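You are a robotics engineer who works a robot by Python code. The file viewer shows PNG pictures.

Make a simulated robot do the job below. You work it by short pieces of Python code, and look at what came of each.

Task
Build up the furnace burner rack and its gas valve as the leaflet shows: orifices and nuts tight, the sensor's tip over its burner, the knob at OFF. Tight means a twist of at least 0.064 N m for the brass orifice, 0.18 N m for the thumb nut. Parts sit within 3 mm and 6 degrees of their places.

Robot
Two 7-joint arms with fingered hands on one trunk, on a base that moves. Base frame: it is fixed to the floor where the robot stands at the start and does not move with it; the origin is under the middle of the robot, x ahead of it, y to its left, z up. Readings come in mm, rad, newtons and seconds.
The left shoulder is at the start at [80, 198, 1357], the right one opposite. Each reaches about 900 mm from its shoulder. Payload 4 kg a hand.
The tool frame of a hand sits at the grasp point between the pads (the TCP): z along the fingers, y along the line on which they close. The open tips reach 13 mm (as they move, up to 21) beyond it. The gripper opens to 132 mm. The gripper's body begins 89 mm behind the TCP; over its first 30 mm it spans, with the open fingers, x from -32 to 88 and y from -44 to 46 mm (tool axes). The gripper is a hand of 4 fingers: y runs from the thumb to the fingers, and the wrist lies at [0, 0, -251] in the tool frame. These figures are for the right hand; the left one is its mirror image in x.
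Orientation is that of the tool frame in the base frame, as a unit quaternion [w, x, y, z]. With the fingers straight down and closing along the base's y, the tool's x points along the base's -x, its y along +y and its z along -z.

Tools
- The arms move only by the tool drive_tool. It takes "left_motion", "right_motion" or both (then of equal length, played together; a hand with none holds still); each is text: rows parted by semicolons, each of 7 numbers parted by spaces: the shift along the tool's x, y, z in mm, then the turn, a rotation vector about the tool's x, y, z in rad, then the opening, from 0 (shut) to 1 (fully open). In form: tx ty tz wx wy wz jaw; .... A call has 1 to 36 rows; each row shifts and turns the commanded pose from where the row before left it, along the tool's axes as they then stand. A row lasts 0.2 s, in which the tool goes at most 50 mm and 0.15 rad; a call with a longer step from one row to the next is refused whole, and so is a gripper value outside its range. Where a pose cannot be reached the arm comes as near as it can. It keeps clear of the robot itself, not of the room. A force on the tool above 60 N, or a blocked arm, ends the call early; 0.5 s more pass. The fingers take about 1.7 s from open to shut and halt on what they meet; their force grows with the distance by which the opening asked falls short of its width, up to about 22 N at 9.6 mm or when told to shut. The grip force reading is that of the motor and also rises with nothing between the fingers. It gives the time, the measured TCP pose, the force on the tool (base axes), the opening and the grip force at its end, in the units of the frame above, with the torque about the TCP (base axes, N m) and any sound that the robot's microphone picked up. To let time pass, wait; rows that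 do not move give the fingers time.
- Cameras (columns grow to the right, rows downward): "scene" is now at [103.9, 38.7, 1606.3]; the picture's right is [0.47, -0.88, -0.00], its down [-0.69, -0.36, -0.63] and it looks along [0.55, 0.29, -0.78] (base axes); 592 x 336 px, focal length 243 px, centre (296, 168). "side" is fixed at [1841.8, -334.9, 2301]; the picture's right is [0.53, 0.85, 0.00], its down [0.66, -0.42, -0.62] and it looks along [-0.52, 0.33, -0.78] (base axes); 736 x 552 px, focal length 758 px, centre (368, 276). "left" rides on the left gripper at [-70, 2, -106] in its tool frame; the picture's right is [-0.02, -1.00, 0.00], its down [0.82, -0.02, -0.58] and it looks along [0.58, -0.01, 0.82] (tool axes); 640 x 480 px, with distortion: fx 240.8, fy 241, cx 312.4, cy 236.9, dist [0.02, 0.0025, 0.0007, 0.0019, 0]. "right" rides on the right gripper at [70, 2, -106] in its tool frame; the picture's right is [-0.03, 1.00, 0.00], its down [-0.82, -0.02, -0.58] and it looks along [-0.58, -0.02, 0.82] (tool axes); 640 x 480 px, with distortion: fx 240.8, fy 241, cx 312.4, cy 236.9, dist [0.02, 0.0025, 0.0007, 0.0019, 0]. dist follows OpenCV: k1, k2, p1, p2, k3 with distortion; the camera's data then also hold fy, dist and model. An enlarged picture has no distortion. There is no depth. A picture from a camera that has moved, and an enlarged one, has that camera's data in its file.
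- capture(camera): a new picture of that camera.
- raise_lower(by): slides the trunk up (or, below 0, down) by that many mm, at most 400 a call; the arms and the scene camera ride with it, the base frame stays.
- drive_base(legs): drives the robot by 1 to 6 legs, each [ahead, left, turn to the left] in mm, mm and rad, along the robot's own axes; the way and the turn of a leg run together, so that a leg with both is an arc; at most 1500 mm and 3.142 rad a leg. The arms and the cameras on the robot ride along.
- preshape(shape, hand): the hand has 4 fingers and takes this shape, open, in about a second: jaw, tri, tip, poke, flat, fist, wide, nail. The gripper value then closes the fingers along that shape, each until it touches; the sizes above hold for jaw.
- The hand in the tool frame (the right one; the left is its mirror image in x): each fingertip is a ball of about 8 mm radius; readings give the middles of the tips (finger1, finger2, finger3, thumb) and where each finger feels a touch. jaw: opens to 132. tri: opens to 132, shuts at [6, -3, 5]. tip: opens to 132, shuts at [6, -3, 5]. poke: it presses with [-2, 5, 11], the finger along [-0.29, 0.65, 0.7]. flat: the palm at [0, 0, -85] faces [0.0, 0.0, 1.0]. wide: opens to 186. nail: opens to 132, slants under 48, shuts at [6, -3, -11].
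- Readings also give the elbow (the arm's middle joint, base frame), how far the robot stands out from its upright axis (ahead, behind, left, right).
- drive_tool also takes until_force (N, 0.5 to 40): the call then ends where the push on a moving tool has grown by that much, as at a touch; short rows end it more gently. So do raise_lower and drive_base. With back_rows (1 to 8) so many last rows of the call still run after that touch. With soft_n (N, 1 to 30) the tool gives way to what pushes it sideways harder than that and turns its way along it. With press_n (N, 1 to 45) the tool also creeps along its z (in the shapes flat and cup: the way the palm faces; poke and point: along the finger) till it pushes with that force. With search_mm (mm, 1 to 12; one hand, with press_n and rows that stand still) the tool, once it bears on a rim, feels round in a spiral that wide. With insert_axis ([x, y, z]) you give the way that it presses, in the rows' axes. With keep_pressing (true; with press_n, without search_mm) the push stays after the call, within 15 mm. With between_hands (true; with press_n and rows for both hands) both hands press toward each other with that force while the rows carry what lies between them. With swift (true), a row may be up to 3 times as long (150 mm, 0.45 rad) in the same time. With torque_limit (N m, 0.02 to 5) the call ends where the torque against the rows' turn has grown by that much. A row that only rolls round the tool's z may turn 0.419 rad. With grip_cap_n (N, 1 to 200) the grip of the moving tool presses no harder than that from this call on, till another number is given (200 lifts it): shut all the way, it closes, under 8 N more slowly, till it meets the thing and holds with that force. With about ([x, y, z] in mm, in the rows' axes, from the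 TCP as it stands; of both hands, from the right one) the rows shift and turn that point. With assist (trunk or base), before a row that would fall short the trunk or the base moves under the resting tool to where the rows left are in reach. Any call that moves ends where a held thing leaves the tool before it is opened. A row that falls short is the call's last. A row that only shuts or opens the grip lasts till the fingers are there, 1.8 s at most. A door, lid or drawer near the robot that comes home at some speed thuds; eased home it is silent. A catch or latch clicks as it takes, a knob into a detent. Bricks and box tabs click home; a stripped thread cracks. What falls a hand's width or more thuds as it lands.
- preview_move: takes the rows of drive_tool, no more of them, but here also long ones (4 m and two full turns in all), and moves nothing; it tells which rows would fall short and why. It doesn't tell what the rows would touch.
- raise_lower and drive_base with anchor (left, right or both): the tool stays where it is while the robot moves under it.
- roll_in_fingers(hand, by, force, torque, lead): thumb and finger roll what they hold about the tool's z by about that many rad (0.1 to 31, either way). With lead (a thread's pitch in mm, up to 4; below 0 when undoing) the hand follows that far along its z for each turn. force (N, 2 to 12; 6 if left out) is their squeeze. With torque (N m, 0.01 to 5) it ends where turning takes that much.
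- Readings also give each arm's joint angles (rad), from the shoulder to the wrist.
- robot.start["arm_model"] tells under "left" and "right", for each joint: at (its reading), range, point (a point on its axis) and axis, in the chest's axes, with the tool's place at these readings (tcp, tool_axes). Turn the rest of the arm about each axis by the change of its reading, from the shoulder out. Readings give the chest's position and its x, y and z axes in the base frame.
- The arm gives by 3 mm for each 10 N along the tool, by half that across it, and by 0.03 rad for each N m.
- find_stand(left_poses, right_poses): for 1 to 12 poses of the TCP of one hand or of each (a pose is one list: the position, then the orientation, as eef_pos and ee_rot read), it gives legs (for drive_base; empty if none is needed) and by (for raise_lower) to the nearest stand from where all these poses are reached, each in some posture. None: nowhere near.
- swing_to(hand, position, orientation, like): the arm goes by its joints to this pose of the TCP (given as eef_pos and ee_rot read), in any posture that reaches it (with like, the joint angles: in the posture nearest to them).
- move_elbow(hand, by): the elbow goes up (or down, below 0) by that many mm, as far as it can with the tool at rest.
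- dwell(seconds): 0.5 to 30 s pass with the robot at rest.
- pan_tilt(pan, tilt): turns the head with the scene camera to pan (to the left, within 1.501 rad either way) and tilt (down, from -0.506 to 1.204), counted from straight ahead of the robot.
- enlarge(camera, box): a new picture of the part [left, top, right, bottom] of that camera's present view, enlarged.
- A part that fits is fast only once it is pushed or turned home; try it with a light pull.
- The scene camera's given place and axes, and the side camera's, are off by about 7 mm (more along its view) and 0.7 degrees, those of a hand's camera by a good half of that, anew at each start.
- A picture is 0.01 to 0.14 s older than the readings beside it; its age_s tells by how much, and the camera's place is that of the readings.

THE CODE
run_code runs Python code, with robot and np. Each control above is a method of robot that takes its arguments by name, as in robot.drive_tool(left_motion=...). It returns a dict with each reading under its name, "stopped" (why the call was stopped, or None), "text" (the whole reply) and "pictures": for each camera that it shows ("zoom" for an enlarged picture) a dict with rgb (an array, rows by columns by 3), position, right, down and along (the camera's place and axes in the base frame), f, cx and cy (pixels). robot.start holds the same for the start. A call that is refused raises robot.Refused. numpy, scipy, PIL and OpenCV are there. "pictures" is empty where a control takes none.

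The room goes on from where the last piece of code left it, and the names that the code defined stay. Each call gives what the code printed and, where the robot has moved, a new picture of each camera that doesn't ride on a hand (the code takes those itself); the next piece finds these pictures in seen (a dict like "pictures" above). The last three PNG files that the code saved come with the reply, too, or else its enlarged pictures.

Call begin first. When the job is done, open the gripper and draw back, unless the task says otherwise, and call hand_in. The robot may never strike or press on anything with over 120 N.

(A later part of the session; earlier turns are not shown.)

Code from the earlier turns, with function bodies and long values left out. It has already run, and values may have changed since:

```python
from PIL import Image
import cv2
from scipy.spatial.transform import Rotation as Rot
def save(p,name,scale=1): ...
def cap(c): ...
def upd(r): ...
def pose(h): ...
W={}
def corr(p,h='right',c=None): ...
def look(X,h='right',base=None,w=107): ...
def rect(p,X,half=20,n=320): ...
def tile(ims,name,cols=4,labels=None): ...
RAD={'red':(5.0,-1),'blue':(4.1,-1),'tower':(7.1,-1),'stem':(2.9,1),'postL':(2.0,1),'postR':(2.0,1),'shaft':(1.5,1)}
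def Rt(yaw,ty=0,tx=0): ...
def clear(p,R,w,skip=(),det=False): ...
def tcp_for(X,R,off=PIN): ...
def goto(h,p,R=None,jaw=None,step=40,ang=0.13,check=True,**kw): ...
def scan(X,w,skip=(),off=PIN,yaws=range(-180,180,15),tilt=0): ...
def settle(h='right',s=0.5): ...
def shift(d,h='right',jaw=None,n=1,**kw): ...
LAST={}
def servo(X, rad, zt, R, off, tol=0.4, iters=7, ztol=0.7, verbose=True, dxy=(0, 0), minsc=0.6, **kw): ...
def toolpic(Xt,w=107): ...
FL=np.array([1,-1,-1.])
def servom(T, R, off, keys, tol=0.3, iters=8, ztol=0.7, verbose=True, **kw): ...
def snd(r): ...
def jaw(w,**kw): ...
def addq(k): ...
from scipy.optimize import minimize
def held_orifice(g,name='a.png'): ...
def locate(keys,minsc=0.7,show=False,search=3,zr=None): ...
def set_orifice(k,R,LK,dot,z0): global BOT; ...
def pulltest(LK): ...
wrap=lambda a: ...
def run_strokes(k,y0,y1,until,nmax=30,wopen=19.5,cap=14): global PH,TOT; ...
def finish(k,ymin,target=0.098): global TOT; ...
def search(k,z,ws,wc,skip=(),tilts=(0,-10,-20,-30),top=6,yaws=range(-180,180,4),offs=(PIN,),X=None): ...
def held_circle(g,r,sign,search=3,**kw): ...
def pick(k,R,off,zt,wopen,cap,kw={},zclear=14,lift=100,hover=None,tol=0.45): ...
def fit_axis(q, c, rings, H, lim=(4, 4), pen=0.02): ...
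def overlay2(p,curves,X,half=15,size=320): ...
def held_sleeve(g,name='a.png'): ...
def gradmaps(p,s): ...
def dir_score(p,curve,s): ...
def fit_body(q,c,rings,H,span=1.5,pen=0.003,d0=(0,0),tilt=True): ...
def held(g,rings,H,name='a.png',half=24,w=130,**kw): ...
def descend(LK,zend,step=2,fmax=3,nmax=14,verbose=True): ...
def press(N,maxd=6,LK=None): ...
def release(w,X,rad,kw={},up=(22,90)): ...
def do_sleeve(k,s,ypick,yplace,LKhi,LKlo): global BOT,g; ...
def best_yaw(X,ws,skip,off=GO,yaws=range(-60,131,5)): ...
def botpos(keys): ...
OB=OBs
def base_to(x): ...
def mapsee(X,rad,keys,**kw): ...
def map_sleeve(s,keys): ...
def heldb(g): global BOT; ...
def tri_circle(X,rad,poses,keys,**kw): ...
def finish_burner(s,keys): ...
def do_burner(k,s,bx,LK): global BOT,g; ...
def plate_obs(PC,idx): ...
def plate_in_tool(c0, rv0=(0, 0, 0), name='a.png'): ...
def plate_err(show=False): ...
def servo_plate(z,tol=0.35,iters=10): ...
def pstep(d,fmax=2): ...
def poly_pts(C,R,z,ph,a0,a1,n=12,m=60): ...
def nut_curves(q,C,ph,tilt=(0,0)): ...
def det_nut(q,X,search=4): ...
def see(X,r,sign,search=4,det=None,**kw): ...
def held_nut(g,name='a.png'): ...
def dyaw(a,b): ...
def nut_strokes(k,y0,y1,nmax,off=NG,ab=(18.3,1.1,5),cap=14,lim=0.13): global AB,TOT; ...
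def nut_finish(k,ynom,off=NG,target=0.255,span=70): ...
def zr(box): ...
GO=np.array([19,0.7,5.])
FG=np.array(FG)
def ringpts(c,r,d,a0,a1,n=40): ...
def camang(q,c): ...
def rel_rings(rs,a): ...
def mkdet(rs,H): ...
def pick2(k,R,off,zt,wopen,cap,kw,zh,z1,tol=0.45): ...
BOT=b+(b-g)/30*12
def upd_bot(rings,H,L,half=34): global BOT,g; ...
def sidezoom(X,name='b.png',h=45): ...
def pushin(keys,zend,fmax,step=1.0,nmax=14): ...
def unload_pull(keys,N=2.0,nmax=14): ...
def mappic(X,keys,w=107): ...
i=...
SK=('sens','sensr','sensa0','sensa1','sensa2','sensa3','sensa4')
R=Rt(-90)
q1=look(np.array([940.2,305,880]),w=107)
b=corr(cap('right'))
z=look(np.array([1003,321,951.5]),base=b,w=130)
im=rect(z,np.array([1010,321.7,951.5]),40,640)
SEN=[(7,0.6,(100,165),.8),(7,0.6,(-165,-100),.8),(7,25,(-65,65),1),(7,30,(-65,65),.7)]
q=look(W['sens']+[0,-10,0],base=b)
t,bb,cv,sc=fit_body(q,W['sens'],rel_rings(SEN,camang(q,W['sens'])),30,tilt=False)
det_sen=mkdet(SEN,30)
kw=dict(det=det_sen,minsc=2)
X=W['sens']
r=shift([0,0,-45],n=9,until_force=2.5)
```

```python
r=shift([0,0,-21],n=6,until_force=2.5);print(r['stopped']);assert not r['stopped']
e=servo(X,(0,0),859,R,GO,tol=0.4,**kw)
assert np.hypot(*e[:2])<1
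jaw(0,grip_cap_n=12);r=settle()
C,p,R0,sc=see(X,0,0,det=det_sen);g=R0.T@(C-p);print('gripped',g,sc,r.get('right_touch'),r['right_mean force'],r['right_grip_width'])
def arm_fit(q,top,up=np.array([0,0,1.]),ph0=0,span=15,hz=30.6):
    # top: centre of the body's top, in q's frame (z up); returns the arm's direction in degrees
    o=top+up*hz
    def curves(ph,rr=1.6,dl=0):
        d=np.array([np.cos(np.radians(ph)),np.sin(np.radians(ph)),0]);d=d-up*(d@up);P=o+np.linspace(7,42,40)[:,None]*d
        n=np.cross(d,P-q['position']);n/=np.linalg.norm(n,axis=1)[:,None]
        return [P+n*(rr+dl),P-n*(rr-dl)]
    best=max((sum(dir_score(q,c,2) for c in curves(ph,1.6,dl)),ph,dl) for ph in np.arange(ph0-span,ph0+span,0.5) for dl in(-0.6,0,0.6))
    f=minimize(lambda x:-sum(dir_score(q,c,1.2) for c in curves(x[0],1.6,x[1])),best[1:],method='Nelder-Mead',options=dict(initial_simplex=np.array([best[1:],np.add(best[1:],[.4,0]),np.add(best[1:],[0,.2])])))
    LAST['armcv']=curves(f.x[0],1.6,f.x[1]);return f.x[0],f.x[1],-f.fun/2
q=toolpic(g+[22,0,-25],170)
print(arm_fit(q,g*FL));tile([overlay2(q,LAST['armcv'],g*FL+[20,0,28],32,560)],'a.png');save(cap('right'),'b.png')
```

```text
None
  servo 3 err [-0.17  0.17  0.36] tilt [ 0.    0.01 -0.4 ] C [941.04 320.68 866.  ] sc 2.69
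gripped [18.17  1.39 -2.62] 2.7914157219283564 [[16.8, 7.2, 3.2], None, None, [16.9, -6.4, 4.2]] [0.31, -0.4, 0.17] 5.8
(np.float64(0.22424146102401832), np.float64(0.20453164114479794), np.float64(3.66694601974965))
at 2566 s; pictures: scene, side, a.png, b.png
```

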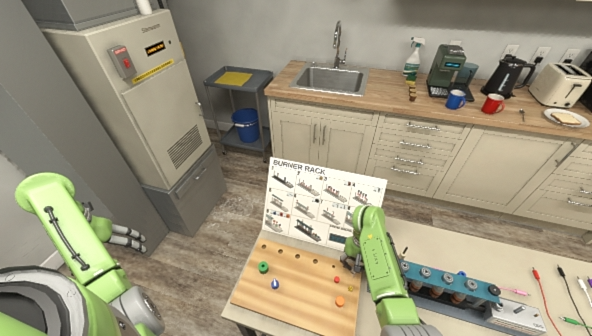

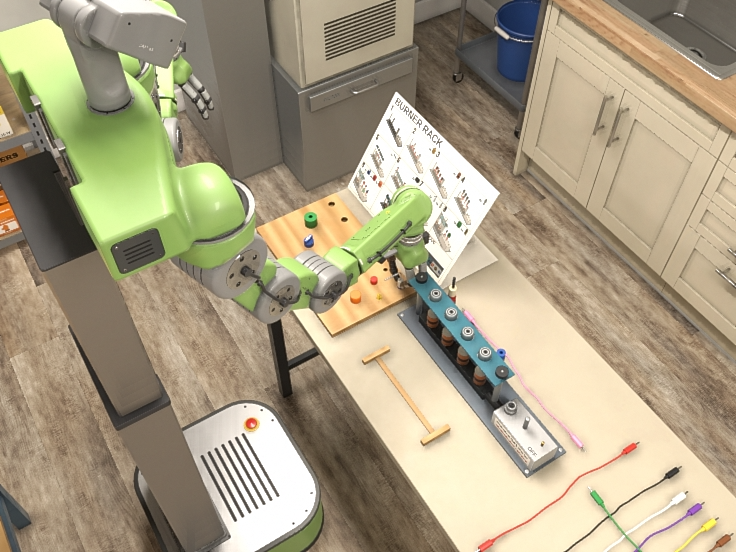

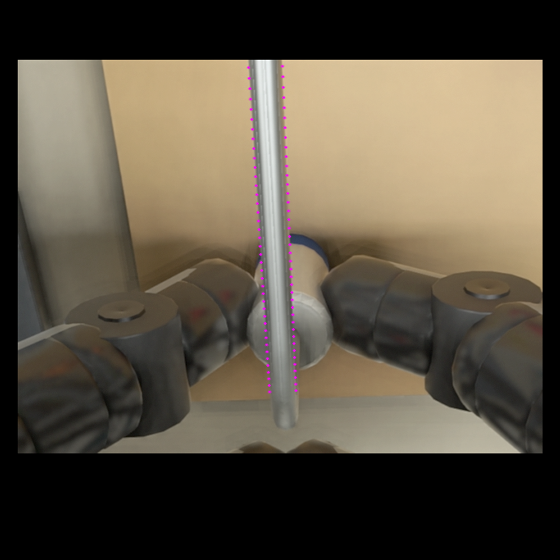

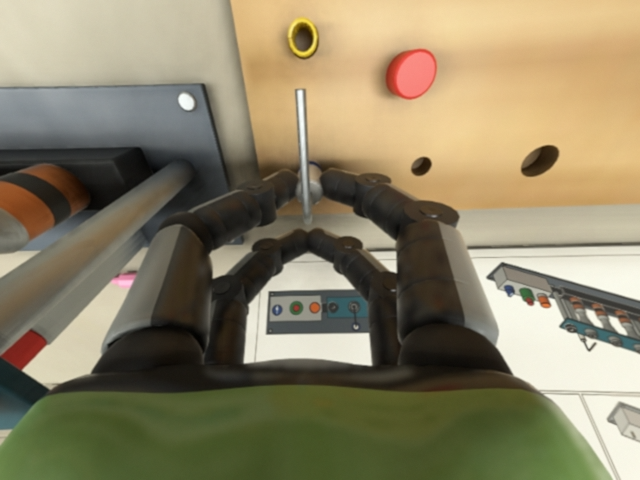

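```python
SENT=[(7,0.6,(110,155),.8),(7,0.6,(-160,-110),.8),(7,25,(0,65),1),(7,30,(0,60),.7),(7,0.7,(10,70),0.5),(1.6,-30.6,(110,250),0.6)]
g0=held(g,SENT,30,name='c.png',half=28,w=130)
for i in range(4):
    r=shift([0,0,6],n=2,until_force=6);print(r['stopped'],settle()['right_mean force'],snd(r))
    if r['stopped']:break
assert not r['stopped']
shift([-8,0,3],n=2)
r=shift([0,0,40],n=6,until_force=3);print(r['stopped']);assert not r['stopped']
g=held(g,SENT,30,half=28,w=130)
p,R0=pose('right');sidezoom(p+R0@(g+[0,0,15]))
r=shift([0,0,110],n=8,until_force=3);print(r['stopped'])
for k in SK:OB.pop(k,None)
```

```text
held top [18.16  1.32 -2.62] bot [18.51  1.35 27.38] sc 3.18
None [0.12, -0.34, -0.38] []
None [0.15, 0.22, -0.4] []
None [-0.11, -0.26, -0.17] []
None [-0.24, -0.19, -0.53] []
None
held top [18.34  1.48 -2.62] bot [18.8   1.75 27.38] sc 3.95
None
at 2579 s; pictures: scene, side, c.png, a.png, b.png
```

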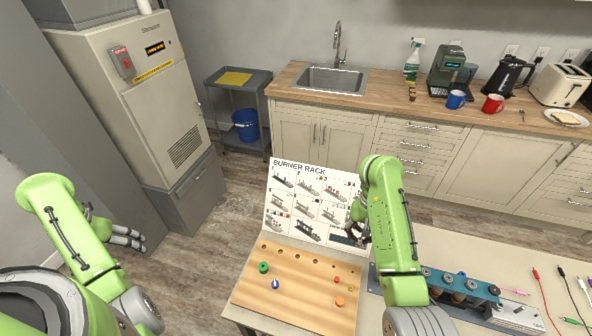

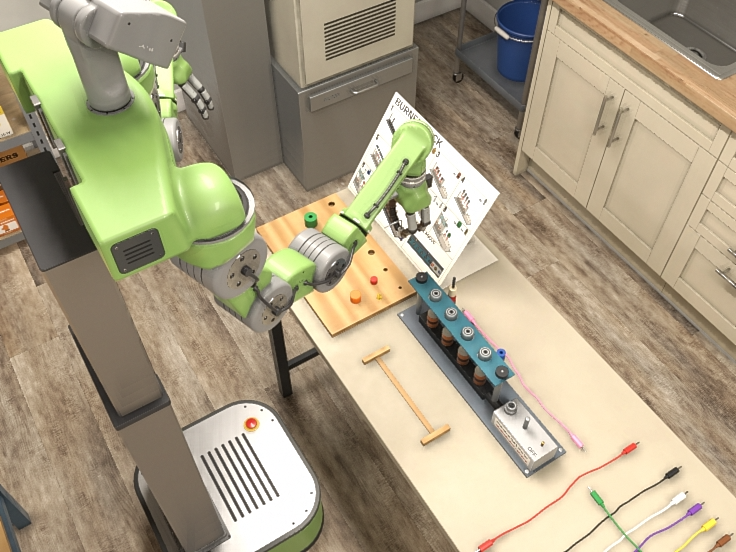

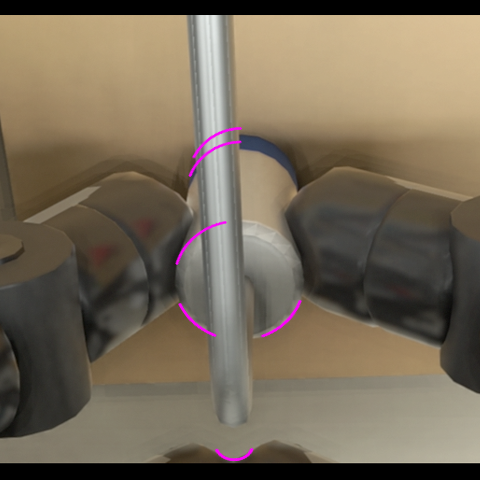

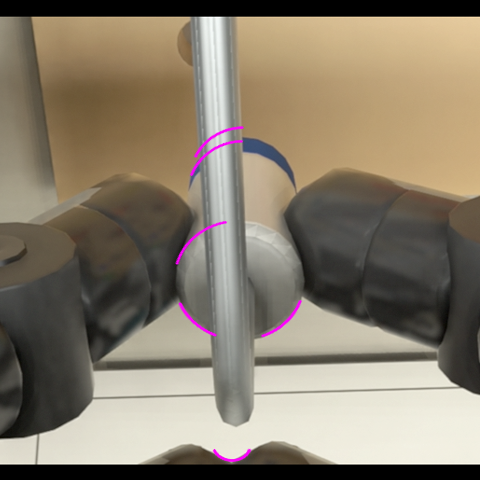

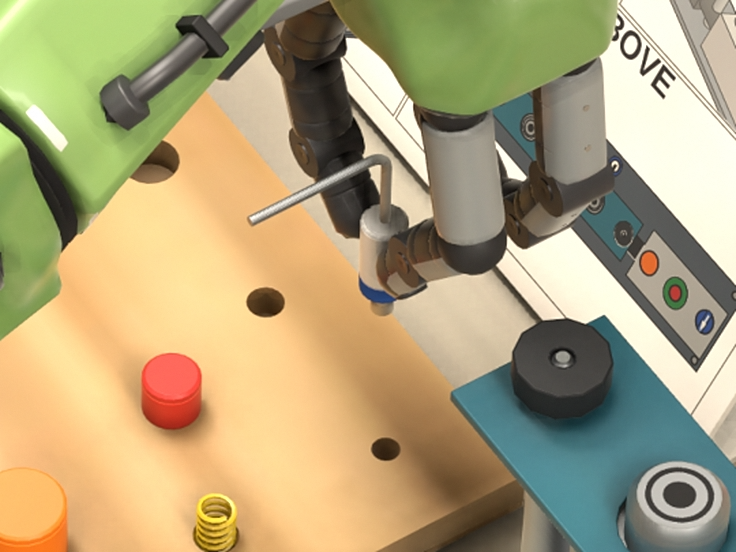

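```python
SENT=[(7,0.6,(110,155),.8),(7,0.6,(-160,-110),.8),(7,25,(-65,-10),1),(7,30,(-60,-10),.7),(7,0.7,(-70,-10),0.3)]
p,R0=pose('right')
goto('right',[p[0],300,1070],R)
base_to(1060)
goto('right',[1255,330,1070],R)
upd_bot(SENT,30,12,28);print(BOT)
goto('right',tcp_for([*W['blue'][:2],990],R,BOT),R,step=25);settle()
save(cap('right'),'b.png')
keys=['blue','B2','B3','B4','postR','tower','stem','scr4']
print(locate(keys,show=True),LAST['loc'])
```

```text
base [1062.3, -218.8, 1.566] None
held top [18.23  1.57 -2.62] bot [17.03  1.45 27.38] sc 5.88
[16.55  1.4  39.38]
(array([1255.8 ,  386.32, 1028.45]), array([[-0., -1., -0.],
       [-1.,  0., -0.],
       [ 0.,  0., -1.]])) (['B2', 'B3', 'B4', 'postR', 'tower', 'stem', 'scr4'], 0.064, array([ 0.3 ,  0.04, -0.58, -0.86,  0.1 ,  0.19]))
at 2586 s; pictures: scene, side, a.png, b.png, loc.png
```

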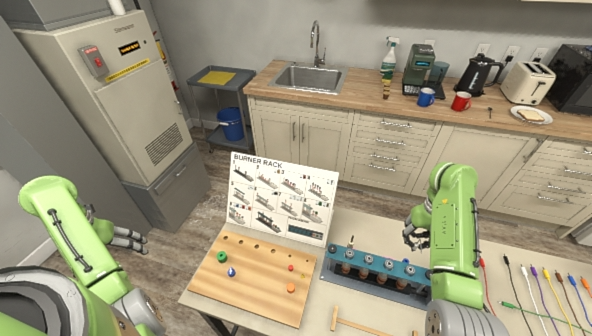

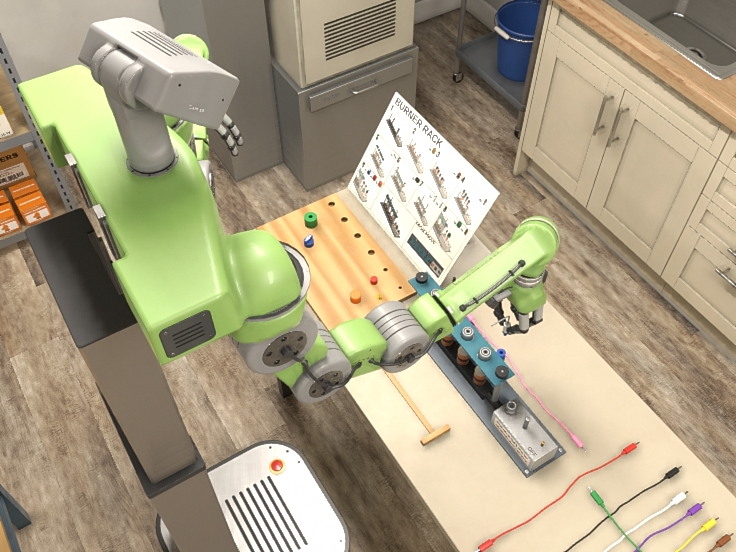

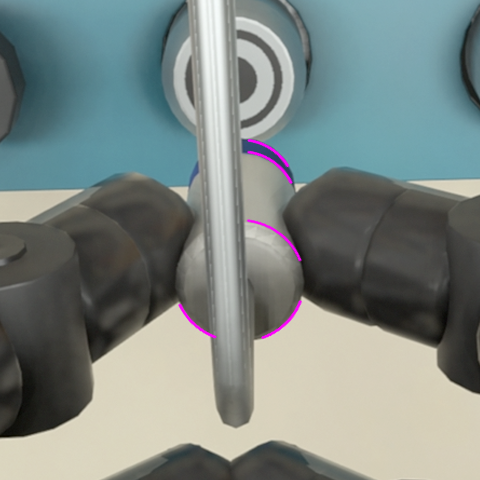

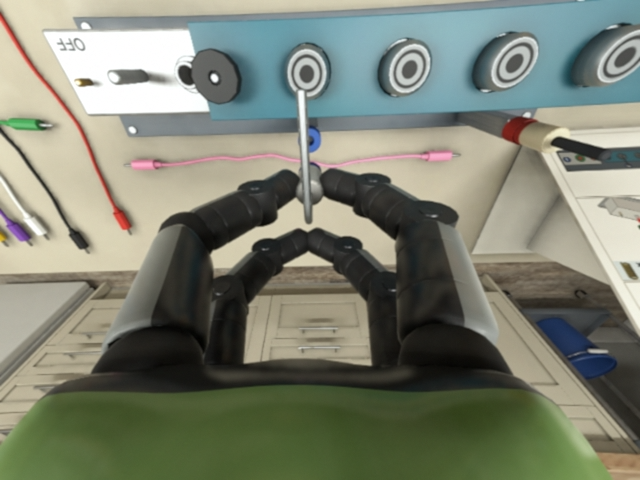

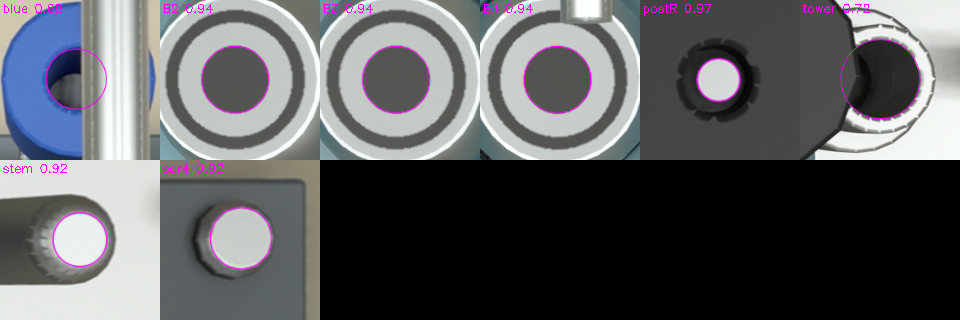

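```python
def upright(yaw,g,b,f=1.0):
    a=(b-g)/np.linalg.norm(b-g);rv=np.cross(a,[0,0,1.]);return Rt(yaw)@Rot.from_rotvec(rv*f).as_matrix()
upd_bot(SENT,30,12,28);R=upright(-90,g,LAST['bot'],0.8);print(R@(LAST['bot']-g))
keys=['B2','B3','B4','postR','stem','scr4','shaft']
servom([*W['blue'][:2],985],R,BOT,keys,tol=0.6,ztol=2)
r=shift([0,0,-45],n=6,until_force=3);print(r['stopped']);assert not r['stopped']
servom([*W['blue'][:2],938],R,BOT,keys,tol=0.4,ztol=1)
upd_bot(SENT,30,12,28)
servom([*W['blue'][:2],927],R,BOT,keys,tol=0.25,show=True)
upd_bot(SENT,30,12,28);print(botpos(keys)-W['blue'])
sidezoom(W['blue']+[0,-10,25]);
```

```text
held top [18.21  1.57 -2.62] bot [16.99  1.45 27.38] sc 6.24
[  0.02   0.24 -30.02]
  servom 2 err [-0.26 -0.49 -0.15] tilt [-0.13  0.23 -0.03] (['B2', 'B3', 'B4', 'postR', 'stem', 'scr4', 'shaft'], 0.026, array([ 0.04, -0.28, -0.25,  0.25, -0.26,  0.68]))
None
  servom 2 err [-0.13  0.26  0.14] tilt [-0.12  0.27 -0.03] (['B2', 'B3', 'B4', 'postR', 'stem', 'scr4', 'shaft'], 0.026, array([ 1.44, -0.09, -0.94,  0.59, -1.36, -0.54]))
held top [18.18  1.57 -2.62] bot [16.9   1.49 27.38] sc 5.34
  servom 7 err [-0.37  0.25  0.12] tilt [-0.12  0.24 -0.04] (['B3', 'B4', 'postR', 'stem', 'scr4'], 0.03, array([-0.58,  0.31, -1.8 , -0.93,  0.18, -0.11]))
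held top [18.17  1.57 -2.62] bot [16.93  1.42 27.38] sc 5.12
[ 0.46 -0.29  3.74]
at 2596 s; pictures: scene, side, loc.png, a.png, b.png
```

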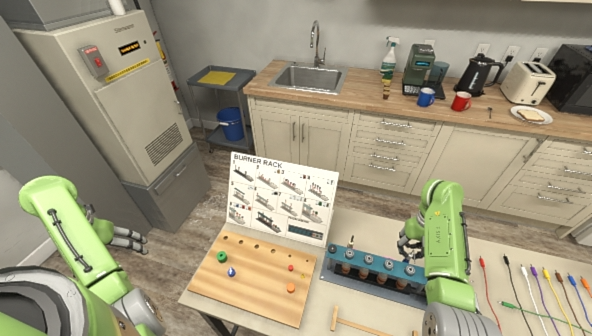

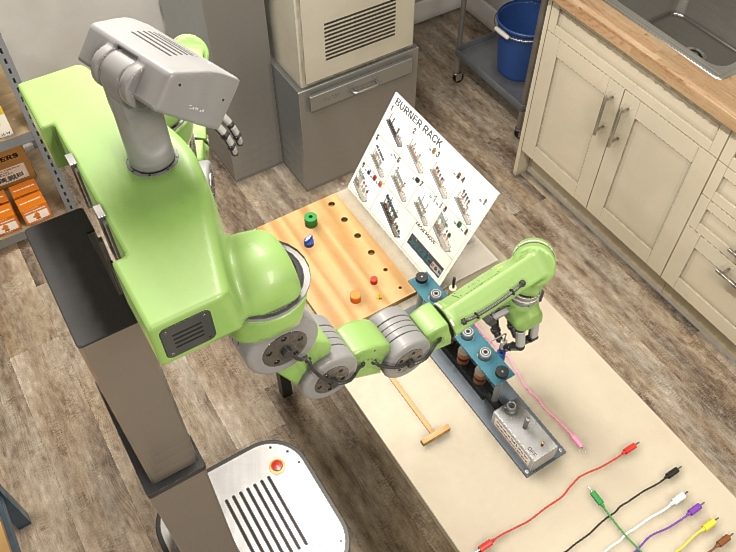

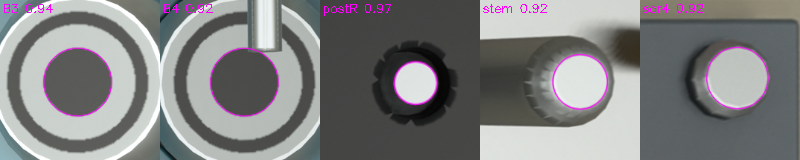

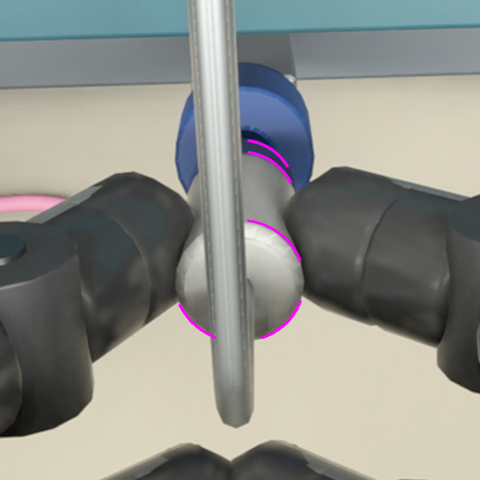

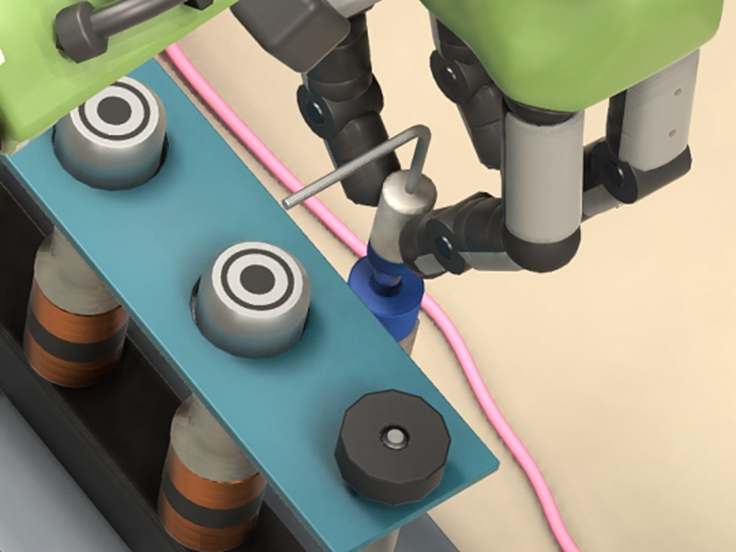

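```python
keys=['B3','B4','postR','stem','scr4']
servom([*W['blue'][:2],926],R,BOT,keys,tol=0.28,iters=10)
z,F=descend(keys,917,step=1.5,fmax=3)
upd_bot(SENT,30,12,28);print(botpos(keys)-W['blue'])
sidezoom(W['blue']+[0,-10,25]);
```

```text
servom 4 err [ 0.17 -0.18 -0.51] tilt [-0.12  0.26 -0.02] (['B3', 'B4', 'postR', 'stem', 'scr4'], 0.029, array([ 0.96, -0.03, -0.16, -0.66, -0.72,  0.58]))
926.3 [0.2, 0.2, 0.0] | 922.7 [0.2, 0.1, -0.2] | 921.0 [0.2, -0.1, -0.1] | 920.6 [-0.3, 0.2, 1.2] | 920.1 [0.2, -0.5, 2.5]
held top [18.11  1.66 -2.62] bot [16.25  1.29 27.38] sc 5.02
[ 0.    0.8  -3.43]
at 2605 s; pictures: scene, side, a.png, b.png
```

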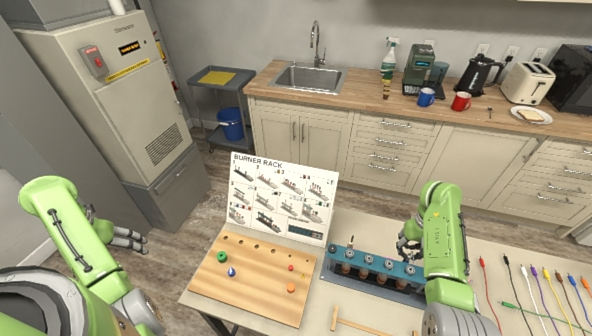

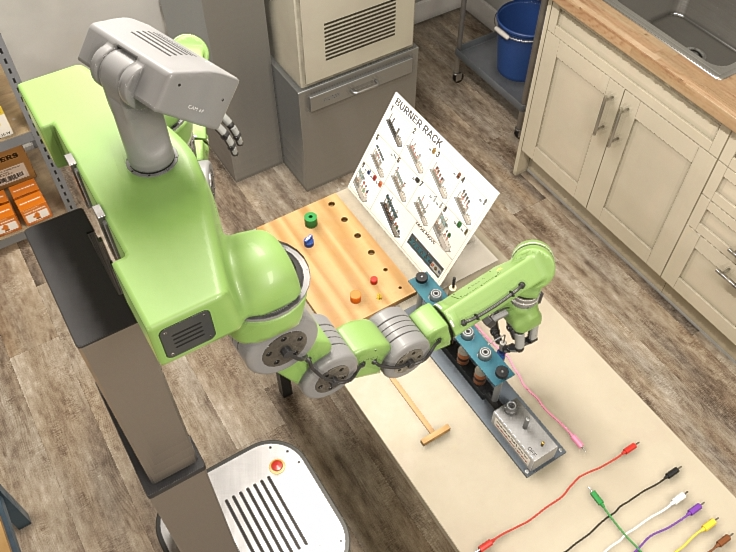

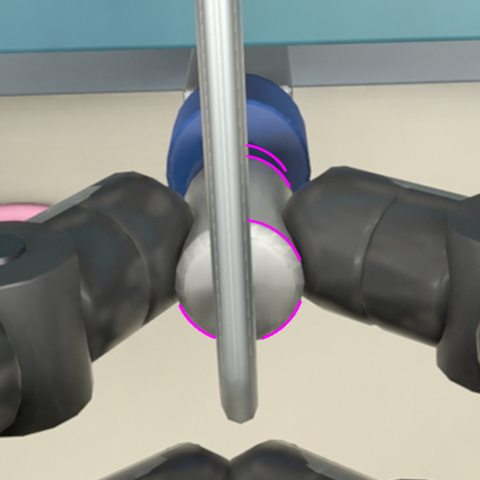

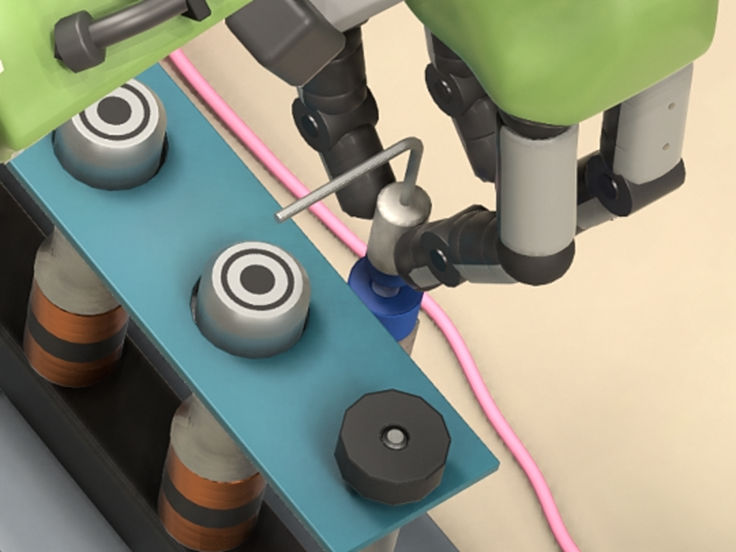

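```python
shift([0,0.7,0]);print(settle()['right_mean force'],botpos(keys)-W['blue'])
upd_bot(SENT,30,12,28)
b,F=pushin(keys,916,4.5,step=1.0,nmax=4)
upd_bot(SENT,30,12,28);print(botpos(keys)-W['blue'])
z=sidezoom(W['blue']+[0,0,5],'c.png',61);Image.fromarray(z['rgb'][276-70:276+70,368-90:368+90]).resize((720,560),Image.LANCZOS).save('c.png')
```

```text
[0.67, -0.3, 1.76] [ 0.28  1.46 -3.75]
held top [18.04  1.6  -2.62] bot [16.61  1.45 27.38] sc 4.88
918.9 [0.3, -0.2, 3.8]  | 918.9 [0.1, -0.2, 3.5]  | 917.1 [0.1, -0.1, 3.2]  | 916.6 [-0.0, 0.2, 4.6]  | 
held top [17.66  1.62 -2.62] bot [17.03  1.68 27.38] sc 4.91
[-0.3   1.18 -6.53]
at 2610 s; pictures: scene, side, a.png, c.png
```

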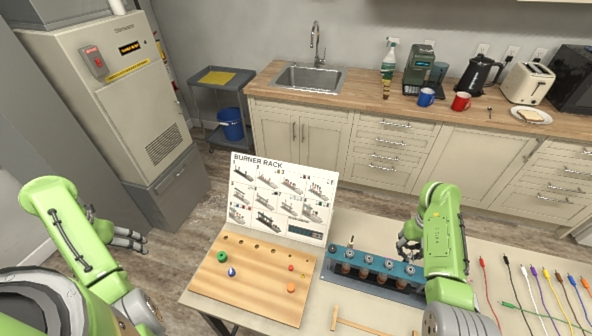

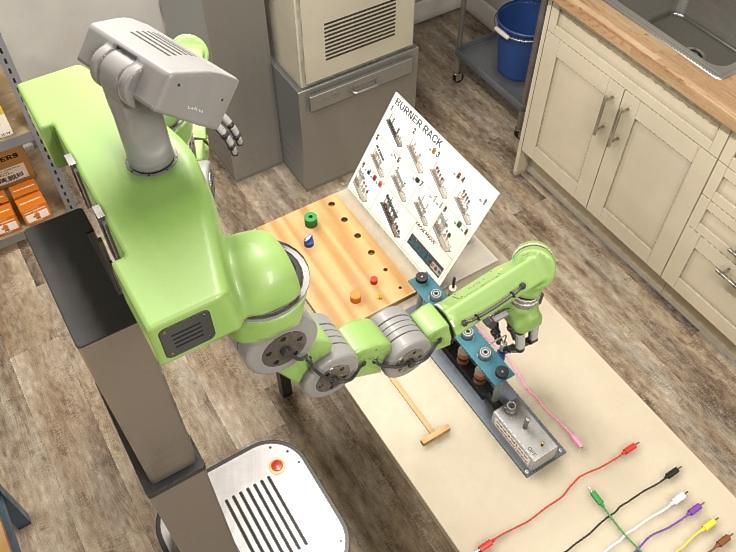

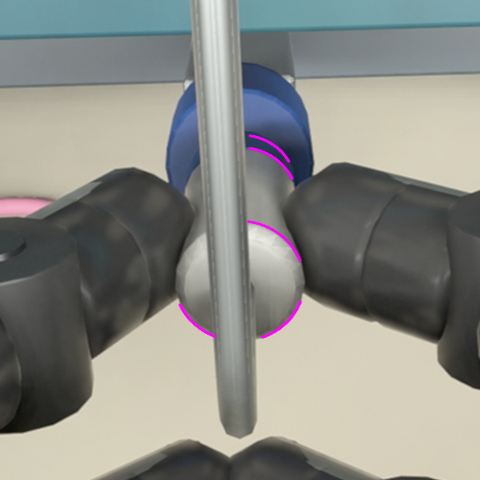

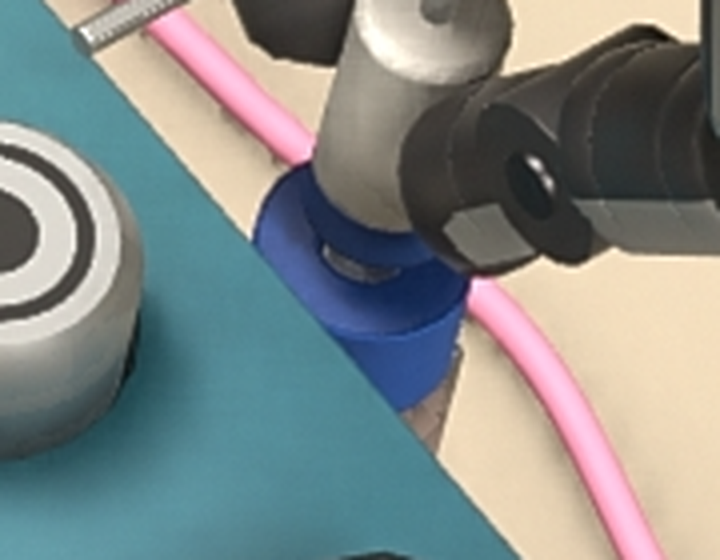

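```python
jaw(0,grip_cap_n=22);print(settle()['right_mean force'])
shift([0,-0.5,0]);print(settle()['right_mean force'])
def sens_dir(keys):
    c=W['blue']+[0,0,30];p,R0=locate(keys);top=p+R0@g;q=mappic(top+[0,-22,25],keys,170)
    ph,dl,sc=arm_fit(q,top,ph0=-90);print('arm %.1f dl %.2f sc %.1f'%(ph,dl,sc));return q,top
q,top=sens_dir(keys)
b,F=pushin(keys,908.5,12.5,step=1.0,nmax=14)
upd_bot(SENT,30,12,28);print(botpos(keys)-W['blue']);q,top=sens_dir(keys)
z=sidezoom(W['blue']+[0,-10,25],'c.png',61);print(settle().get('right_touch'))
```

```text
[0.23, -0.24, 3.71]
[0.57, 0.3, 2.87]
arm -89.6 dl -0.35 sc 3.9
915.8 [0.8, -0.1, 4.6]  | 915.7 [1.2, 0.2, 5.0]  | 914.9 [0.3, -0.5, 6.8]  | 914.3 [1.0, -0.2, 8.2]  | 914.0 [0.7, -0.7, 8.9]  | 913.5 [1.0, -0.4, 10.0]  | 913.2 [1.0, -0.6, 10.9]  | 910.1 [0.3, -0.7, 7.4] ['heard: snap'] | 909.9 [0.6, -1.1, 8.7]  | 909.7 [1.4, -1.3, 10.6]  | 909.6 [1.7, -1.9, 10.9]  | 909.4 [1.6, -2.0, 12.1]  | 909.2 [2.1, -3.4, 13.8]  | 
held top [16.48  1.82 -2.62] bot [16.45  1.55 27.38] sc 5.13
[ -0.06   0.9  -13.93]
arm -89.4 dl -0.46 sc 3.9
[[17.8, 7.8, 3.1], None, None, [17.8, -5.1, 3.4]]
at 2627 s; pictures: scene, side, a.png, c.png
```

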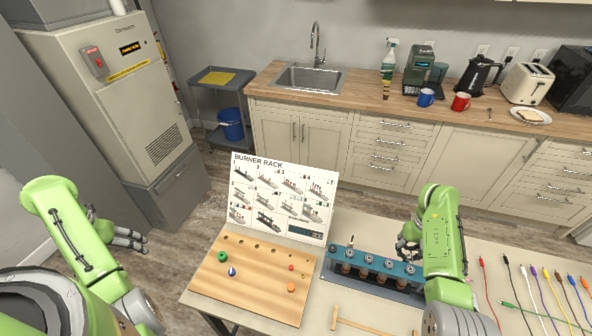

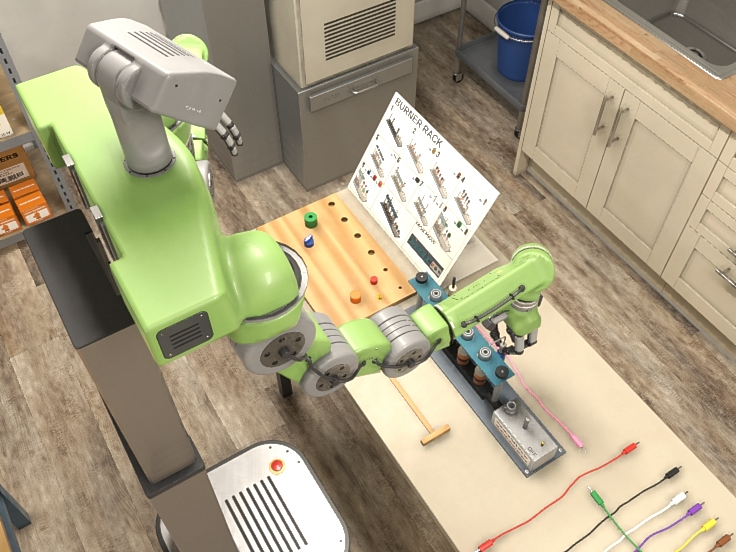

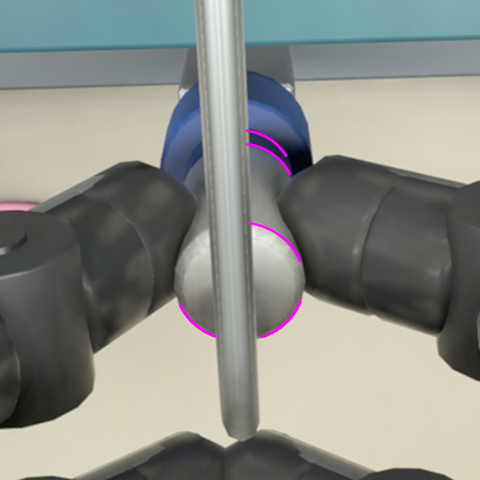

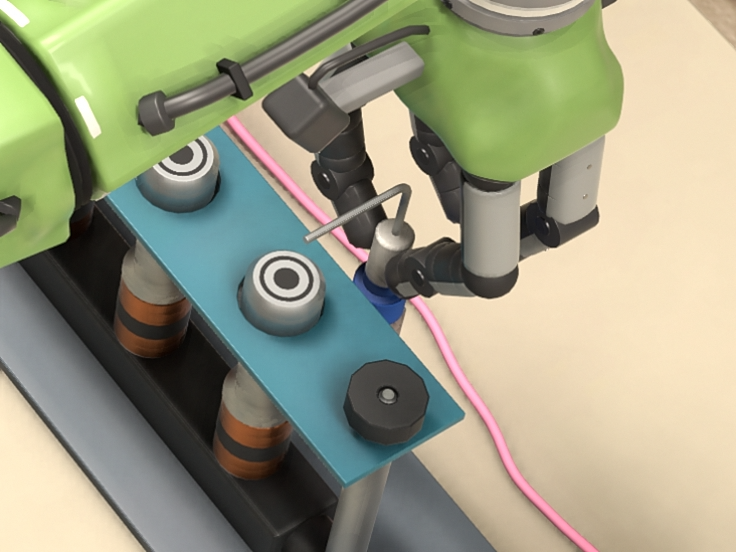

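```python
def settle(h='right',s=0.5):
    r=upd(robot.dwell(seconds=s))
    if snd(r):print('[dwell]',snd(r))
    return r
b,F=unload_pull(keys,1.8,12)
shift([0,0,-1.5]);print(settle()['right_mean force'])
jaw(28);r=settle();print(r.get('right_touch'),r['right_mean force'])
r=shift([0,0,25],n=5,until_force=3);print(r['stopped']);assert not r['stopped']
r=shift([0,0,35],n=5,until_force=3);print(r['stopped']);assert not r['stopped']
shift([0,0,30],n=2)
OB['sensb']=(*W['blue'][:2],7,954)
for i in range(6):OB['sensa%d'%i]=(W['blue'][0],W['blue'][1]-i*9.6,2,986)
c=W['blue']+[0,0,30];q=mappic(c+[0,-22,25],keys+['B2','shaft'],130)
print(arm_fit(q,c,ph0=-90))
tile([overlay2(q,LAST['armcv']+[ringpts(np.r_[W['B4'][:2],983.7],3,0,0,360)],c+[0,-24,25],40,600)],'a.png');sidezoom(W['blue']+[0,-20,35],'c.png',61);
```

```text
909.3 [0.7, -2.9, 12.6]  | 909.4 [1.0, -2.5, 10.8]  | 909.5 [1.4, -1.9, 9.5]  | 909.6 [1.0, -1.2, 7.8]  | 909.6 [1.2, -0.8, 7.8]  | 909.7 [0.9, -0.4, 6.2]  | 909.8 [0.4, -1.9, 4.2]  | 910.0 [1.3, -1.2, 2.8]  | 910.2 [0.5, -1.0, 0.0]  | 910.6 [0.3, -1.2, -2.8]  | 
[1.23, -1.14, 0.32]
None [0.19, 0.07, 0.39]
None
None
(np.float64(-89.07974962549471), np.float64(-0.7007635003506296), np.float64(3.990644510712622))
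at 2643 s; pictures: scene, side, a.png, c.png
```

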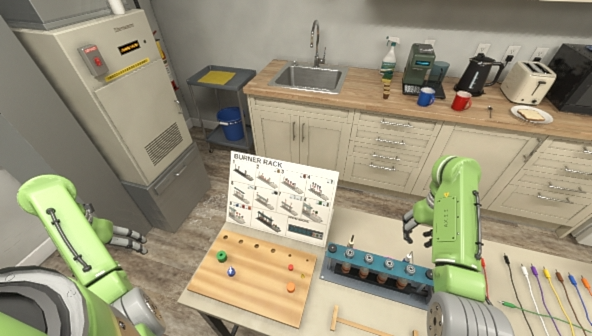

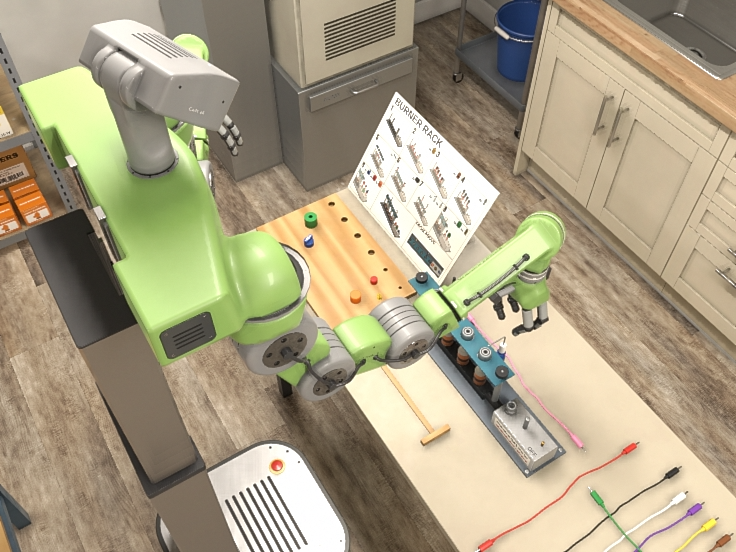

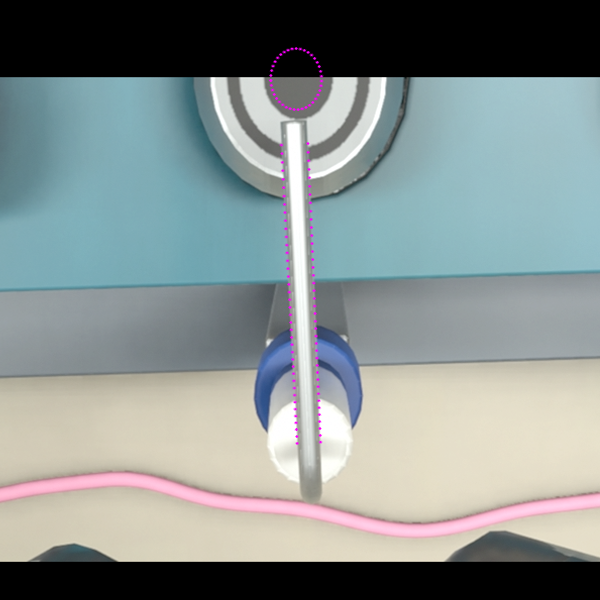

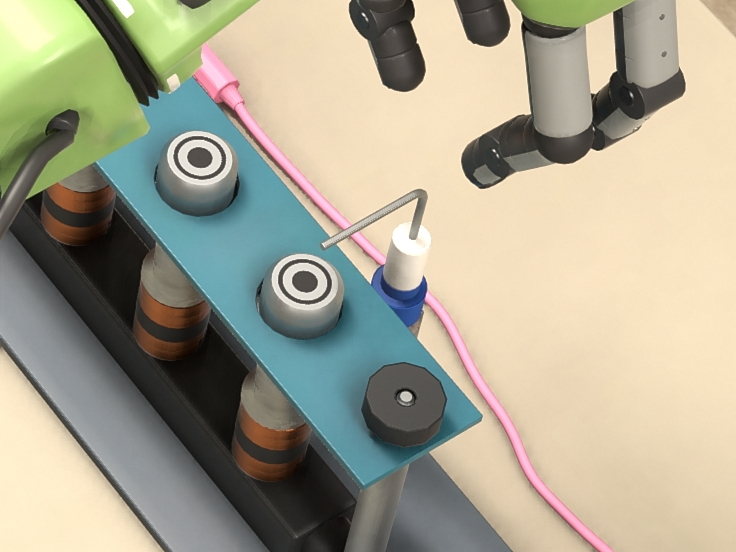

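```python
R=Rt(-90)
goto('right',[1330,385,1070],R,jaw=0.9)
base_to(1150)
kv=['tower','stem','shaft','scr3','scr4','postR','B4']
goto('right',[1410,290,1010],R);settle()
qa=[mappic(np.array(x),kv,107) for x in([1357.7,321.7,885],[1406.3,321.8,893],[1456.4,320,880])]
goto('right',[1410,220,1000],Rt(-90,-25));settle()
qb=[mappic(np.array(x),kv,107) for x in([1357.7,321.7,885],[1406.3,321.8,893],[1456.4,320,880])]
print(LAST['loc'])
ims=[]
for qq in(qa,qb):
    for q,k,rr in zip(qq,['tower','stem','shaft'],[13,5,3]):
        a=camang(q,W[k]);cv=[ringpts(np.r_[W[k][:2],zz],rr,0,a-60,a+60,12) for zz in(870,875,880,885)]
        ims.append(overlay2(q,cv,np.r_[W[k][:2],885],26,420))
tile(ims,'a.png',3)
```

```text
base [1143.9, -217.3, 1.57] None
(['tower', 'scr3'], 0.027, array([ 1.15, -0.43,  0.49,  1.14, -2.03, -1.61]))
at 2650 s; pictures: scene, side, a.png
```

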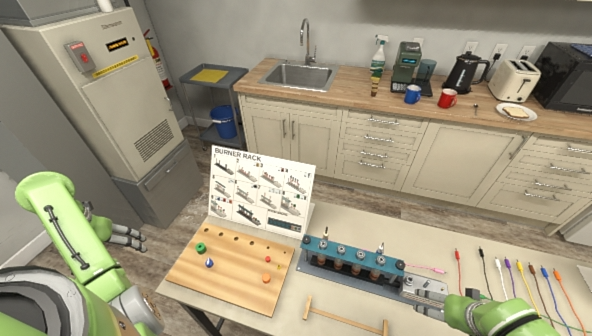

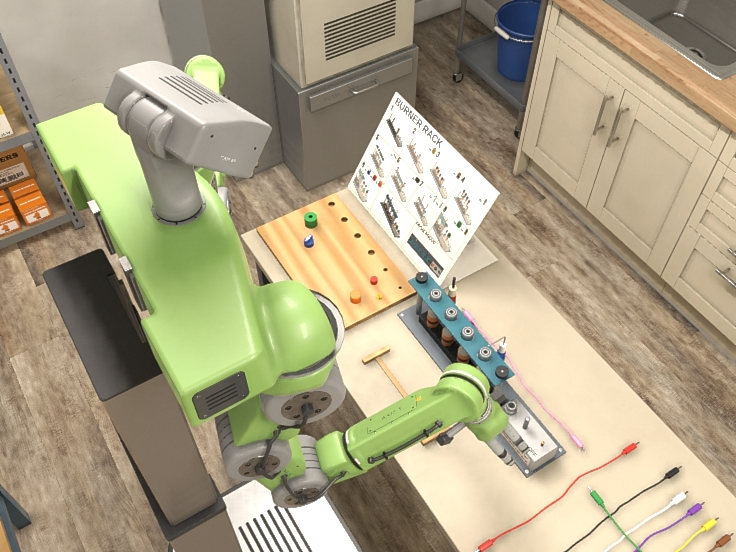

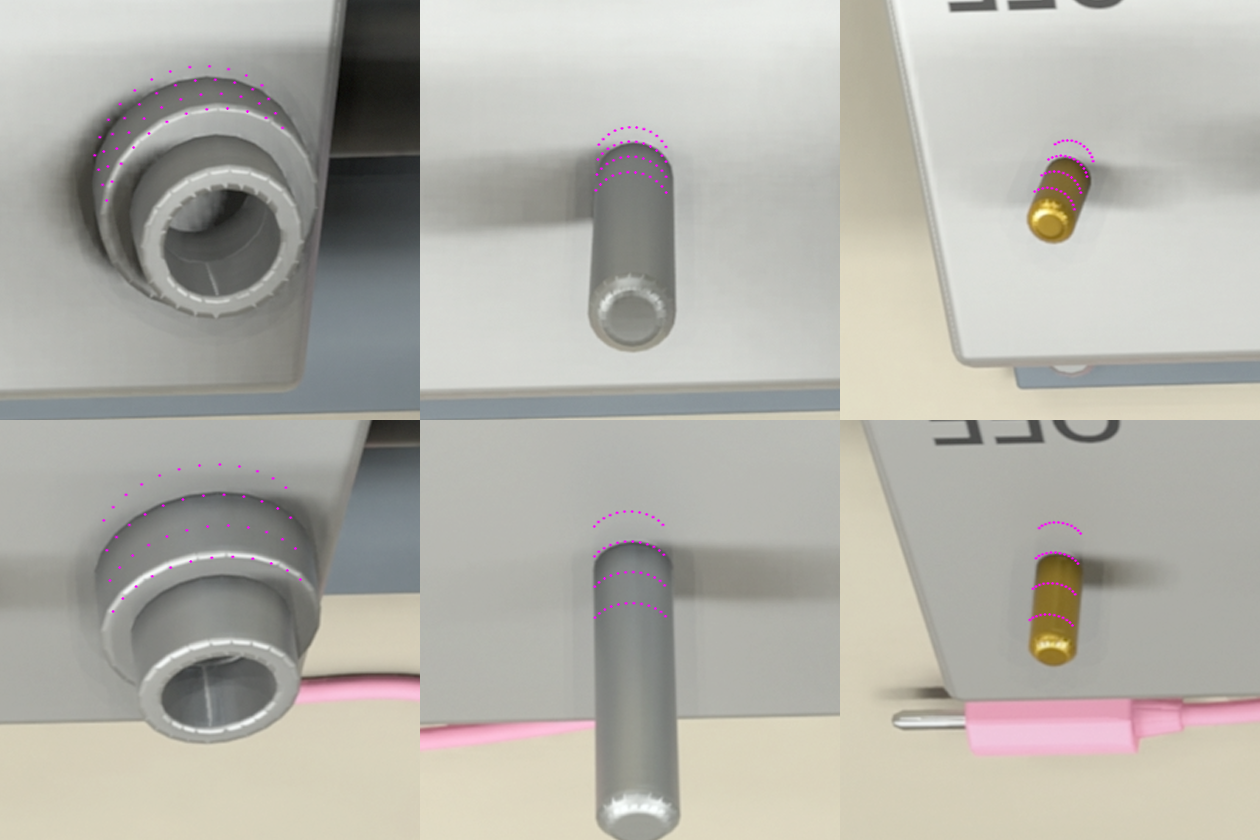

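```python
OB['tower']=(*W['tower'][:2],9.7,895);OB['towerb']=(*W['tower'][:2],13,885);OB['valve']=(1407,321,70,875)
OB['postRb']=(*W['postR'][:2],7,951)
def scanw(X,w,skip,off,yaws,tilt=0):
    out=[]
    for y in yaws:
        R=Rt(y,tilt);p=tcp_for(X,R,off);c,k=min(clear(p,R,ww,skip,True) for ww in w);out.append('%d:%.0f%s'%(y,c,k[:4]))
    print('t%d x%.0f'%(tilt,off[0]),' '.join(out))
PL=tuple(k for k in OB if k.startswith('pl'))
print('spring');scanw(np.array([1357.7,321.7,906]),(0,22),('tower','towerb'),FG,range(-40,41,10))
print('coil');scanw(np.array([1406.3,321.8,897]),(0,43),('stem',),FG,range(-90,91,15));scanw(np.array([1406.3,321.8,897]),(0,43),('stem',),GO,range(-195,-44,15))
goto('right',[1380,220,1060],Rt(-90))
base_to(900)
scanw(np.array([940.5,262,848]),(0,22),('spring',),FG,range(-180,121,15))
R=Rt(-90);goto('right',[930,260,1040],R,jaw=22/132)
```

```text
spring
t0 x-17 -40:-7stem -30:-7stem -20:-3stem -10:-1stem 0:2stem 10:-1stem 20:-4stem 30:-7stem 40:-8stem
coil
t0 x-17 -90:0towe -75:3towe -60:9towe -45:2shaf -30:1shaf -15:6shaf 0:7shaf 15:6shaf 30:4shaf 45:1shaf 60:6shaf 75:3towe 90:1towe
t0 x19 -195:6shaf -180:6shaf -165:5shaf -150:5shaf -135:1shaf -120:6shaf -105:3towe -90:0towe -75:3towe -60:-0towe -45:-6towe
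base [904.9, -219.6, 1.567] None
t0 x-17 -180:-4rcap -165:-9rcap -150:-7ocap -135:-2ocap -120:1ocap -105:-1ocap -90:-6ocap -75:-7ocap -60:-3ocap -45:7ocap -30:4ocap -15:5ocap 0:11ocap 15:-2pl6 30:-14nutL 45:-14nutL 60:3pl1 75:7pl0 90:8pl0 105:5rcap 120:-4rcap
at 2656 s; pictures: scene, side
```

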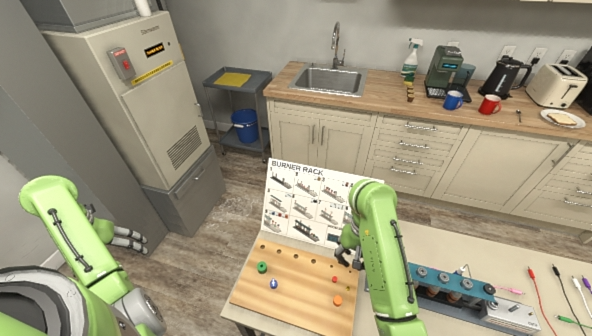

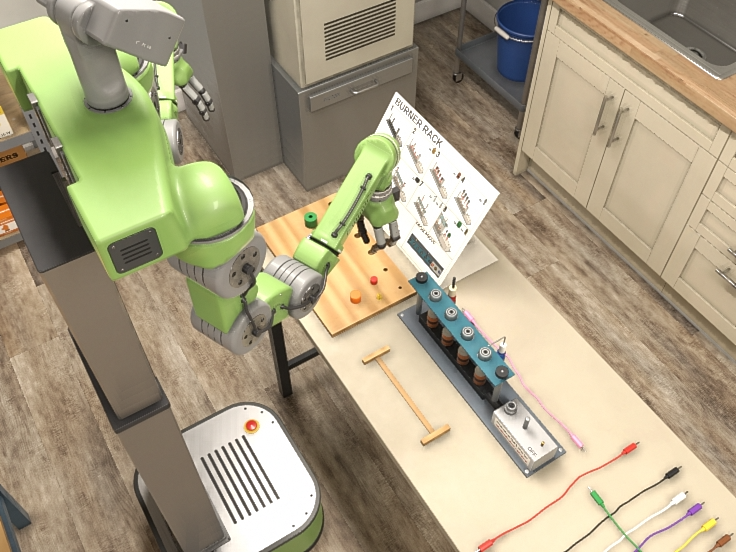

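```python
X=np.array([940.5,262,850.])
goto('right',[925,235,950],Rt(-80),step=30);settle();qa=look(X)
goto('right',[925,235,1000],Rt(-80));R=Rt(-5)
goto('right',tcp_for([940.5,255,1000],R,FG),R)
goto('right',tcp_for([940.5,255,900],R,FG),R,step=20,until_force=3);settle();qb=look(X);save(cap('right'),'b.png')
ims=[]
for q in(qa,qb):
    a=camang(q,X);ims.append(overlay2(q,[ringpts(np.r_[X[:2],850],5.5,0,0,360,24),ringpts(np.r_[X[:2],836],6.5,0,a-90,a+90,12)],X-[0,0,5],16,560))
tile(ims,'a.png',2)
```

```text
at 2667 s; pictures: scene, side, b.png, a.png
```

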